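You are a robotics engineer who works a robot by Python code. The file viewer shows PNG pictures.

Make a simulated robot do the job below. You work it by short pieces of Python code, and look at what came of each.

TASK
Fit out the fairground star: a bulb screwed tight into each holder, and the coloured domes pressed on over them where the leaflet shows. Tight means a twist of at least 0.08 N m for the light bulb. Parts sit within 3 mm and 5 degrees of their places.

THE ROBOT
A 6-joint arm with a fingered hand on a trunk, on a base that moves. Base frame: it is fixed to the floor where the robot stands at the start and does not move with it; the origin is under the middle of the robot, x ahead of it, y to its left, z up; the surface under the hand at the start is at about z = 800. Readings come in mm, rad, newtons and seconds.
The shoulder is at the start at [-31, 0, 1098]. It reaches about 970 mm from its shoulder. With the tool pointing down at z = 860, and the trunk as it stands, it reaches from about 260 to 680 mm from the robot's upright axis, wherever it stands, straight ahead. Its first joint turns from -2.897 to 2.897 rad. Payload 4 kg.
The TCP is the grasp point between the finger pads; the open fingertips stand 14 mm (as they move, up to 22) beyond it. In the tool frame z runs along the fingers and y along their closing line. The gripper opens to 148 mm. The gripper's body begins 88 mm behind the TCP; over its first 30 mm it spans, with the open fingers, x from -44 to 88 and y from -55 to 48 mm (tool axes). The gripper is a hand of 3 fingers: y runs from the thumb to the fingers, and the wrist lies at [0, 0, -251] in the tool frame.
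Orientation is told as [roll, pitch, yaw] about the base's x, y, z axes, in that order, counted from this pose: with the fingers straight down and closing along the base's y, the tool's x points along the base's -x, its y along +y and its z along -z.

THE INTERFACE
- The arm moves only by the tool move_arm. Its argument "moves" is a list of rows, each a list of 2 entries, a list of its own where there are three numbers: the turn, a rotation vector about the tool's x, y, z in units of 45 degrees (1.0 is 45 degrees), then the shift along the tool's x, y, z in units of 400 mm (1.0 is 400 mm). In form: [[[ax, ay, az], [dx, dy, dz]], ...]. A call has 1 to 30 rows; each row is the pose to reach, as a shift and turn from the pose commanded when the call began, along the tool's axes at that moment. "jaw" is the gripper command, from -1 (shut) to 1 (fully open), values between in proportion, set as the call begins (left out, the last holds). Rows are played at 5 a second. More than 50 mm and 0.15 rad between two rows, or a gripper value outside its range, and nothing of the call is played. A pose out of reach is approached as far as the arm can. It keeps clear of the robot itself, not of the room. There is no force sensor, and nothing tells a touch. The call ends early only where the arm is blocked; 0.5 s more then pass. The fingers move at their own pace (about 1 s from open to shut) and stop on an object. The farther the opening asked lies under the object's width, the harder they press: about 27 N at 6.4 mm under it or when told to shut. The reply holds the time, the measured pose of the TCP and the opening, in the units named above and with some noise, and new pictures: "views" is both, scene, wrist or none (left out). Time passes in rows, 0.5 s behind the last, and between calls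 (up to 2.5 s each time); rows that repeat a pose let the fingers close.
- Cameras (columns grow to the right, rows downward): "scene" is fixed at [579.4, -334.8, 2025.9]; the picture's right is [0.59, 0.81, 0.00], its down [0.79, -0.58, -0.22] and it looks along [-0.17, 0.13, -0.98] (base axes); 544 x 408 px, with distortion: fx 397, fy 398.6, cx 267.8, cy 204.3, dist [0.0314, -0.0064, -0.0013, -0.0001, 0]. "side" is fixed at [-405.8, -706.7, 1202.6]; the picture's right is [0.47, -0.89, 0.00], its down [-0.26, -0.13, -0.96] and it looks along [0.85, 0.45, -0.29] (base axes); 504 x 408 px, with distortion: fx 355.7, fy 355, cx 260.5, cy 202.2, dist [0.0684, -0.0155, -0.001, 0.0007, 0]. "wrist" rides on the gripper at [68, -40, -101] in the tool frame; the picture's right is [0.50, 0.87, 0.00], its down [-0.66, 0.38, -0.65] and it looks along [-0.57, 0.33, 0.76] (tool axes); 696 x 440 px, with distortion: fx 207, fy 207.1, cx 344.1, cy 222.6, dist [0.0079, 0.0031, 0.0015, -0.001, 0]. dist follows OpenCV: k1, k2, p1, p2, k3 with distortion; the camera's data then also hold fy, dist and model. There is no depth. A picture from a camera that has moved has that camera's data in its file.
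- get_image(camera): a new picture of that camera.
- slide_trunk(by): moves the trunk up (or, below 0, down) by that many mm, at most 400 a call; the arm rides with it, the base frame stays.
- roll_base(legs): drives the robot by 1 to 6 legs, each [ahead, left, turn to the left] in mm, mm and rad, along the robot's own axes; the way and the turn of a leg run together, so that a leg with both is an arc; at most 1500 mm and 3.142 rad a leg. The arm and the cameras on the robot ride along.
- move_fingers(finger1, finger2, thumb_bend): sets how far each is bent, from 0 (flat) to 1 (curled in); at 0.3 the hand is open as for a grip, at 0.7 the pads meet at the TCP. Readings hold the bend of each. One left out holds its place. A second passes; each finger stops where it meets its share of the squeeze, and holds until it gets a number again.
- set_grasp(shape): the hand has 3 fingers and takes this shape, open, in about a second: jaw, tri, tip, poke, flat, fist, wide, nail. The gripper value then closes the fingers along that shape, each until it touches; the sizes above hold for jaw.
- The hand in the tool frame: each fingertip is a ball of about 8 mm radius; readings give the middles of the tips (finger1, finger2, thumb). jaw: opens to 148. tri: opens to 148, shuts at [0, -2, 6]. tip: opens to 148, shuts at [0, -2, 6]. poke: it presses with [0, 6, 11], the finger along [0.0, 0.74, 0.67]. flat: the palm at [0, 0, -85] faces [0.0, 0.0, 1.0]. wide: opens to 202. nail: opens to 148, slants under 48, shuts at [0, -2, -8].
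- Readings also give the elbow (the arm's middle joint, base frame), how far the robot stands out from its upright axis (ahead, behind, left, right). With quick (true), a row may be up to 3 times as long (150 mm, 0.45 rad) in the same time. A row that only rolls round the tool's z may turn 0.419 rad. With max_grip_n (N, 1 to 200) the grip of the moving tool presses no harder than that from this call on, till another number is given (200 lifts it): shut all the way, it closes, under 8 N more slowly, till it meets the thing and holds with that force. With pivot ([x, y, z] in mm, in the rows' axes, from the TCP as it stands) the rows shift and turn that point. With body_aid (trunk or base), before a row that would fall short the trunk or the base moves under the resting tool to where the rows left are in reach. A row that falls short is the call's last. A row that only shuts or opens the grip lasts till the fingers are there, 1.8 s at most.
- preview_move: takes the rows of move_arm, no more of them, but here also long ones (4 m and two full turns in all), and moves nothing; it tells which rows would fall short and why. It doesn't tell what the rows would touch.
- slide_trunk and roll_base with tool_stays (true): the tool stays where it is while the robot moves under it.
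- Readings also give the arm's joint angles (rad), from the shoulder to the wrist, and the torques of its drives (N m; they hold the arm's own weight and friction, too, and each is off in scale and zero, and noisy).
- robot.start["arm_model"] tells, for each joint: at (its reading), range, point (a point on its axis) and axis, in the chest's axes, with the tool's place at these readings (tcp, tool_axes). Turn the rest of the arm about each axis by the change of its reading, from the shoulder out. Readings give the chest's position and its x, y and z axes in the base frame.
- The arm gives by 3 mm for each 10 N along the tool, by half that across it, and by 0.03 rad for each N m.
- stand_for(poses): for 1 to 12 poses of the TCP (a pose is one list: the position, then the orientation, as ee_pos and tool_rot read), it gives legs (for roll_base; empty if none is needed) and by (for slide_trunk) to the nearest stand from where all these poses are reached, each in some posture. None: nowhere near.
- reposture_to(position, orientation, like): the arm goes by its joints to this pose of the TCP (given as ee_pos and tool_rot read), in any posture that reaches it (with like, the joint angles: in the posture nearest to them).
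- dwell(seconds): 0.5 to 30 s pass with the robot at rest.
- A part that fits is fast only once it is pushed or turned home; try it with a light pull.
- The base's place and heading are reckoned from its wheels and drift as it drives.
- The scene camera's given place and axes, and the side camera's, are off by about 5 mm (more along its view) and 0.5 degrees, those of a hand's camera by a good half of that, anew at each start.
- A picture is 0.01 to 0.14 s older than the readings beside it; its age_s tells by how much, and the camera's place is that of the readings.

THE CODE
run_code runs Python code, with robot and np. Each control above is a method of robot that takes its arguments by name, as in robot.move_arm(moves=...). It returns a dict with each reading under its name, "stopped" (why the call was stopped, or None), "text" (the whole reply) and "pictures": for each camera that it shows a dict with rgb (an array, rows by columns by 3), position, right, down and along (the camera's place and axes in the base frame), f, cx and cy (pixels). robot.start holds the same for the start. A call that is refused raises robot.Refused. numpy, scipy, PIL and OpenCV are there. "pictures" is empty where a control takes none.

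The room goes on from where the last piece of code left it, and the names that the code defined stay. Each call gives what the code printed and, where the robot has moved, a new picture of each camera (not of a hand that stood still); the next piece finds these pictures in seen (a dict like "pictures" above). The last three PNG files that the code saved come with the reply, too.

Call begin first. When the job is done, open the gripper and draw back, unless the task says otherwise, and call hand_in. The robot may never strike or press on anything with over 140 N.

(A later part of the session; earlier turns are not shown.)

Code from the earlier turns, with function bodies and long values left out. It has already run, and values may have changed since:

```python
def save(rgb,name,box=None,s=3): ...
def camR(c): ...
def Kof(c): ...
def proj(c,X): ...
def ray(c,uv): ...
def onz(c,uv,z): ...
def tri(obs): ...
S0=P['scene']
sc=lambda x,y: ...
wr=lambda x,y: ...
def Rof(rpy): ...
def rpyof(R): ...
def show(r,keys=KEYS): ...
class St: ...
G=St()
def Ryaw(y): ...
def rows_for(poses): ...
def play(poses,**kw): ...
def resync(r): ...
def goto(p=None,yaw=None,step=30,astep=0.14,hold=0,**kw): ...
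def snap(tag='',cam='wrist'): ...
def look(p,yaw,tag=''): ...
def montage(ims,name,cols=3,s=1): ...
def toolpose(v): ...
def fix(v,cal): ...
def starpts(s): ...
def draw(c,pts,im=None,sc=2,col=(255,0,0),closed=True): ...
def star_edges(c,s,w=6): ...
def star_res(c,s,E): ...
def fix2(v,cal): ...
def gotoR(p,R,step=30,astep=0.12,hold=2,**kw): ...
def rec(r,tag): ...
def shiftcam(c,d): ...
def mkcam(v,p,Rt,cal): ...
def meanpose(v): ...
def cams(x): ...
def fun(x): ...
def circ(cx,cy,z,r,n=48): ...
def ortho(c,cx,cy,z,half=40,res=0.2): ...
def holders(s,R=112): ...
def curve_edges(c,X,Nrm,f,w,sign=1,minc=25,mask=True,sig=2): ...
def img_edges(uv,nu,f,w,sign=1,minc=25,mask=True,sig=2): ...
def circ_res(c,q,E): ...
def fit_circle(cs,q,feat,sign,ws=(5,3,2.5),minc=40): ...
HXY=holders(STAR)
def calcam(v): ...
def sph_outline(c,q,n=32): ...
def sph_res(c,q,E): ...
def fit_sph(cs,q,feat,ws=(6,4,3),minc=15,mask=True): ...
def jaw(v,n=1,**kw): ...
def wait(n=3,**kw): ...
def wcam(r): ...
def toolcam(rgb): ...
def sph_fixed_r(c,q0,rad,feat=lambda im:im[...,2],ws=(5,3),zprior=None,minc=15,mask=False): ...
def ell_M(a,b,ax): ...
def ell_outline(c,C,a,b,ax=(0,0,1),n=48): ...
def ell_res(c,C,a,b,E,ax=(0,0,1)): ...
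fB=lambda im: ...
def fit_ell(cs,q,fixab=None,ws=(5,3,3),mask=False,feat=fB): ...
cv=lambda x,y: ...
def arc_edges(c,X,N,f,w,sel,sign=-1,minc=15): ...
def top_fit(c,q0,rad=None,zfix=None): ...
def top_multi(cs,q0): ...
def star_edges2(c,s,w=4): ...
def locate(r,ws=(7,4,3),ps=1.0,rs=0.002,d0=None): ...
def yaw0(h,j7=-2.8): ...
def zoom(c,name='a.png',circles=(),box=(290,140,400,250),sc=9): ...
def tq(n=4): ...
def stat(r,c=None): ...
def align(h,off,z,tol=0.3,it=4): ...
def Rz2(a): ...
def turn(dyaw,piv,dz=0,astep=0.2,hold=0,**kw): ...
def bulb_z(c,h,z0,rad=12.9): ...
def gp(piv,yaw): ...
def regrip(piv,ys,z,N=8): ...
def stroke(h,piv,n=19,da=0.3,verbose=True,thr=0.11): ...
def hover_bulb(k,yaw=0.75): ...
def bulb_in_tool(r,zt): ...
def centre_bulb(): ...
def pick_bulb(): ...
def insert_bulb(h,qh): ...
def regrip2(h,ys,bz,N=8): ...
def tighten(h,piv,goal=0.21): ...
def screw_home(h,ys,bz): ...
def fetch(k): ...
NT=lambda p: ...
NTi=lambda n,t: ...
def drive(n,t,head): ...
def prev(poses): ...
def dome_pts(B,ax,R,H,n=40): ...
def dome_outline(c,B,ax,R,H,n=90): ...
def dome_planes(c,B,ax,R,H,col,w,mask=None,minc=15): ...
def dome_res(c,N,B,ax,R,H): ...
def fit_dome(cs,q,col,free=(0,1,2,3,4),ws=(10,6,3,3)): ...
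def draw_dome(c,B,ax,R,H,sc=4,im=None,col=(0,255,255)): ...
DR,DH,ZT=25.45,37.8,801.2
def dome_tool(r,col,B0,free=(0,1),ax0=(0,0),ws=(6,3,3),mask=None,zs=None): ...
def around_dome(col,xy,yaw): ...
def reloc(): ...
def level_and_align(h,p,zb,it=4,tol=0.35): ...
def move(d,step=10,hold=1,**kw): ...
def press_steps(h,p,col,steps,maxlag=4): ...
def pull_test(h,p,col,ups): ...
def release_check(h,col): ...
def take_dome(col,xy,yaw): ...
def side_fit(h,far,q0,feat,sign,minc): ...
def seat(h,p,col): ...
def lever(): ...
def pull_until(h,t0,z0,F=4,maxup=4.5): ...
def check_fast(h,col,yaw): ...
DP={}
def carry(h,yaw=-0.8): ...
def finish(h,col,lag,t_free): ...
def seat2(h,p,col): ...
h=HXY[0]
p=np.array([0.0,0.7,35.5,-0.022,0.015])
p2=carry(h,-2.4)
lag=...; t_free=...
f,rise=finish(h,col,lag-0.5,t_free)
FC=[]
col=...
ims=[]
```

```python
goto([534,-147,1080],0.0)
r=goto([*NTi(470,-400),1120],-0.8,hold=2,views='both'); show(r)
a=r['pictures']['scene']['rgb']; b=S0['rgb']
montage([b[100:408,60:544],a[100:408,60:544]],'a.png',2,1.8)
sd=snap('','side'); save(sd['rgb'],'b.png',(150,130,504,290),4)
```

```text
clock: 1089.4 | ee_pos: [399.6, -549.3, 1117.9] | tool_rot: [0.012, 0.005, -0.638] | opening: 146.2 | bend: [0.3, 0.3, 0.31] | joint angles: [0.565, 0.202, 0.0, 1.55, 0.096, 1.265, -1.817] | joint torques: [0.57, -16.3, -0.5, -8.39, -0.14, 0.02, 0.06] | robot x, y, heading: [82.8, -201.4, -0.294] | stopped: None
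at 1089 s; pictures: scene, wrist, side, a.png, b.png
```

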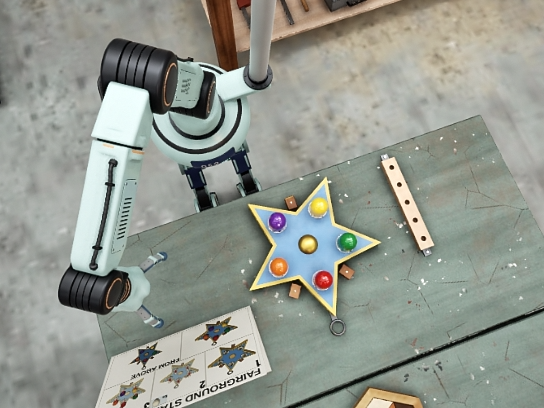

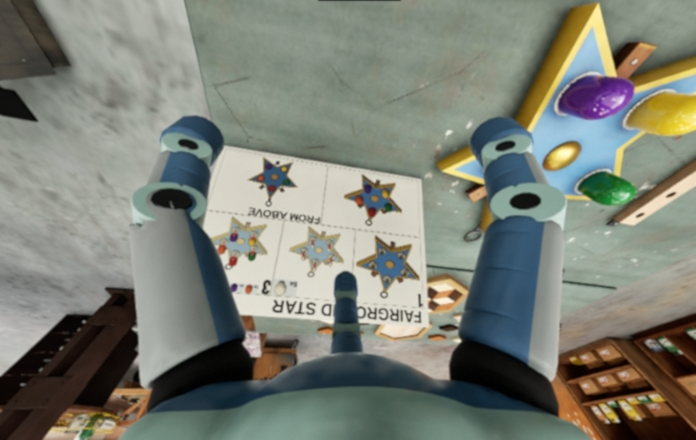

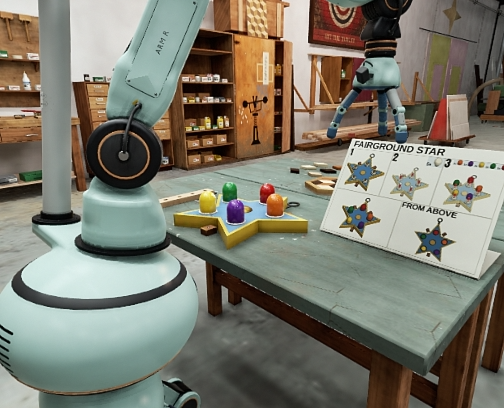

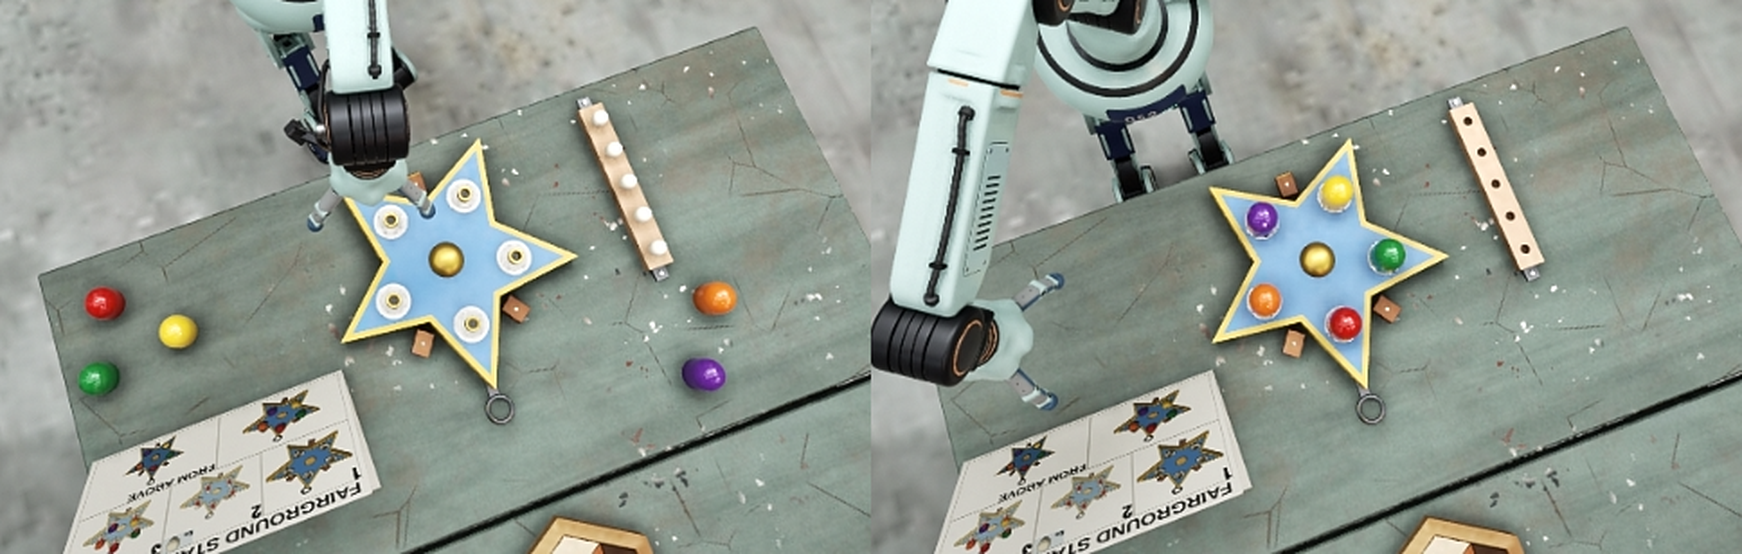

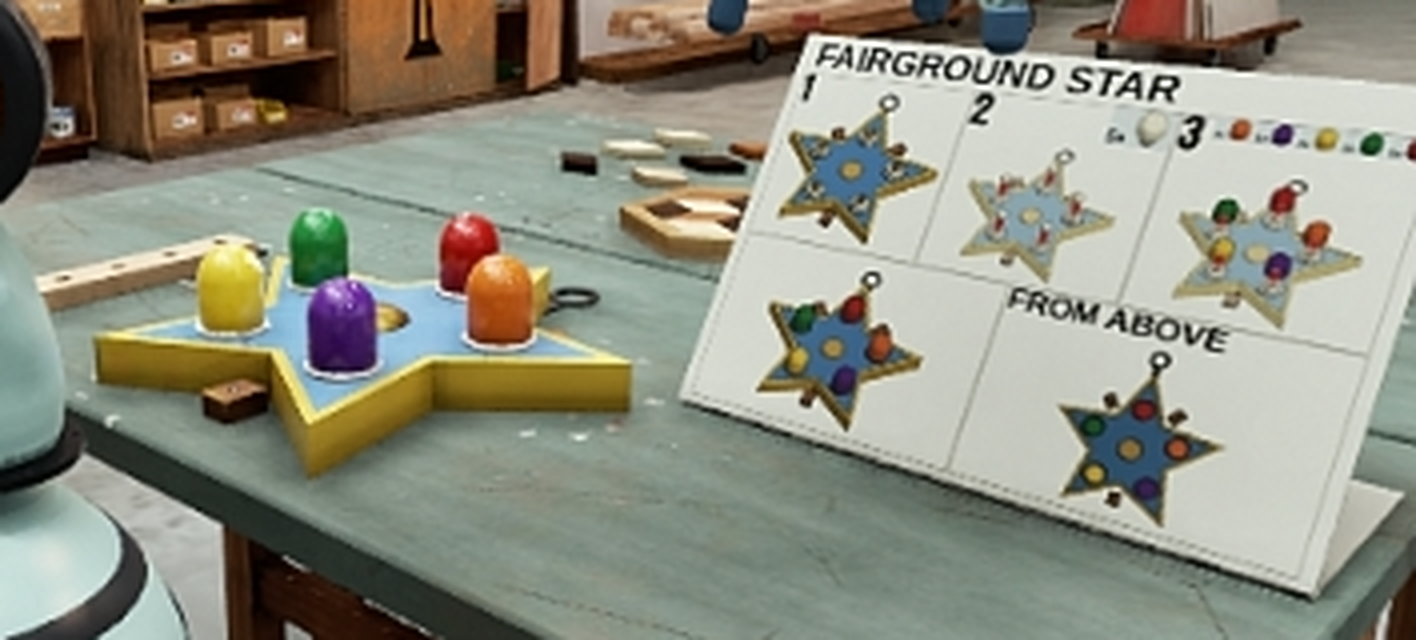

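```python
print([round(float(c['rot'][2]),3) for c in FC], 'asked', [round((y+np.pi)%(2*np.pi)-np.pi,3) for y in (-4.6,-3.6,-2.5,-1.4,-0.3,0.8)])
r=robot.dwell(seconds=3); resync(r); show(r); print(NT(r['ee_pos']))
```

```text
[1.845, 2.845, -2.332, -1.236, -0.133, 0.963] asked [1.683, 2.683, -2.5, -1.4, -0.3, 0.8]
clock: 1092.4 | ee_pos: [399.7, -549.4, 1117.8] | tool_rot: [0.01, 0.004, -0.636] | opening: 146.2 | bend: [0.3, 0.3, 0.31] | joint angles: [0.564, 0.202, 0.0, 1.552, 0.094, 1.265, -1.815] | joint torques: [0.91, -16.03, -0.3, -8.56, -0.08, 0.11, 0.04] | robot x, y, heading: [82.8, -201.5, -0.294] | stopped: None
[ 541.7 -410. ]
at 1092 s; pictures: scene, wrist, side
```

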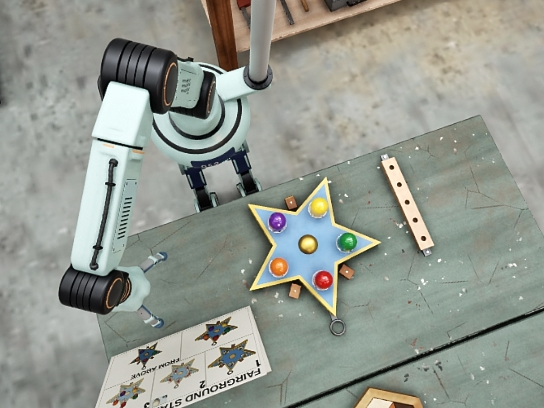

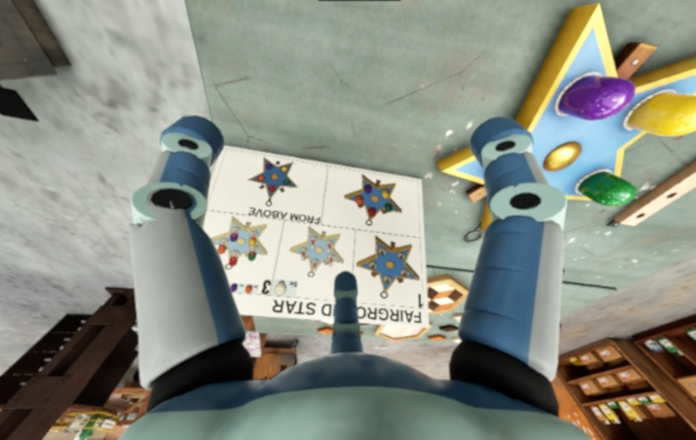

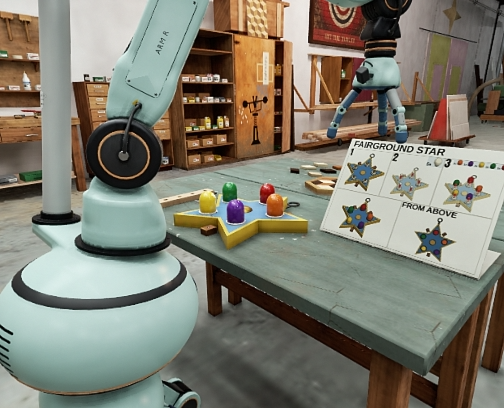

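Request:
hand_in()

```text
Handed in.
```

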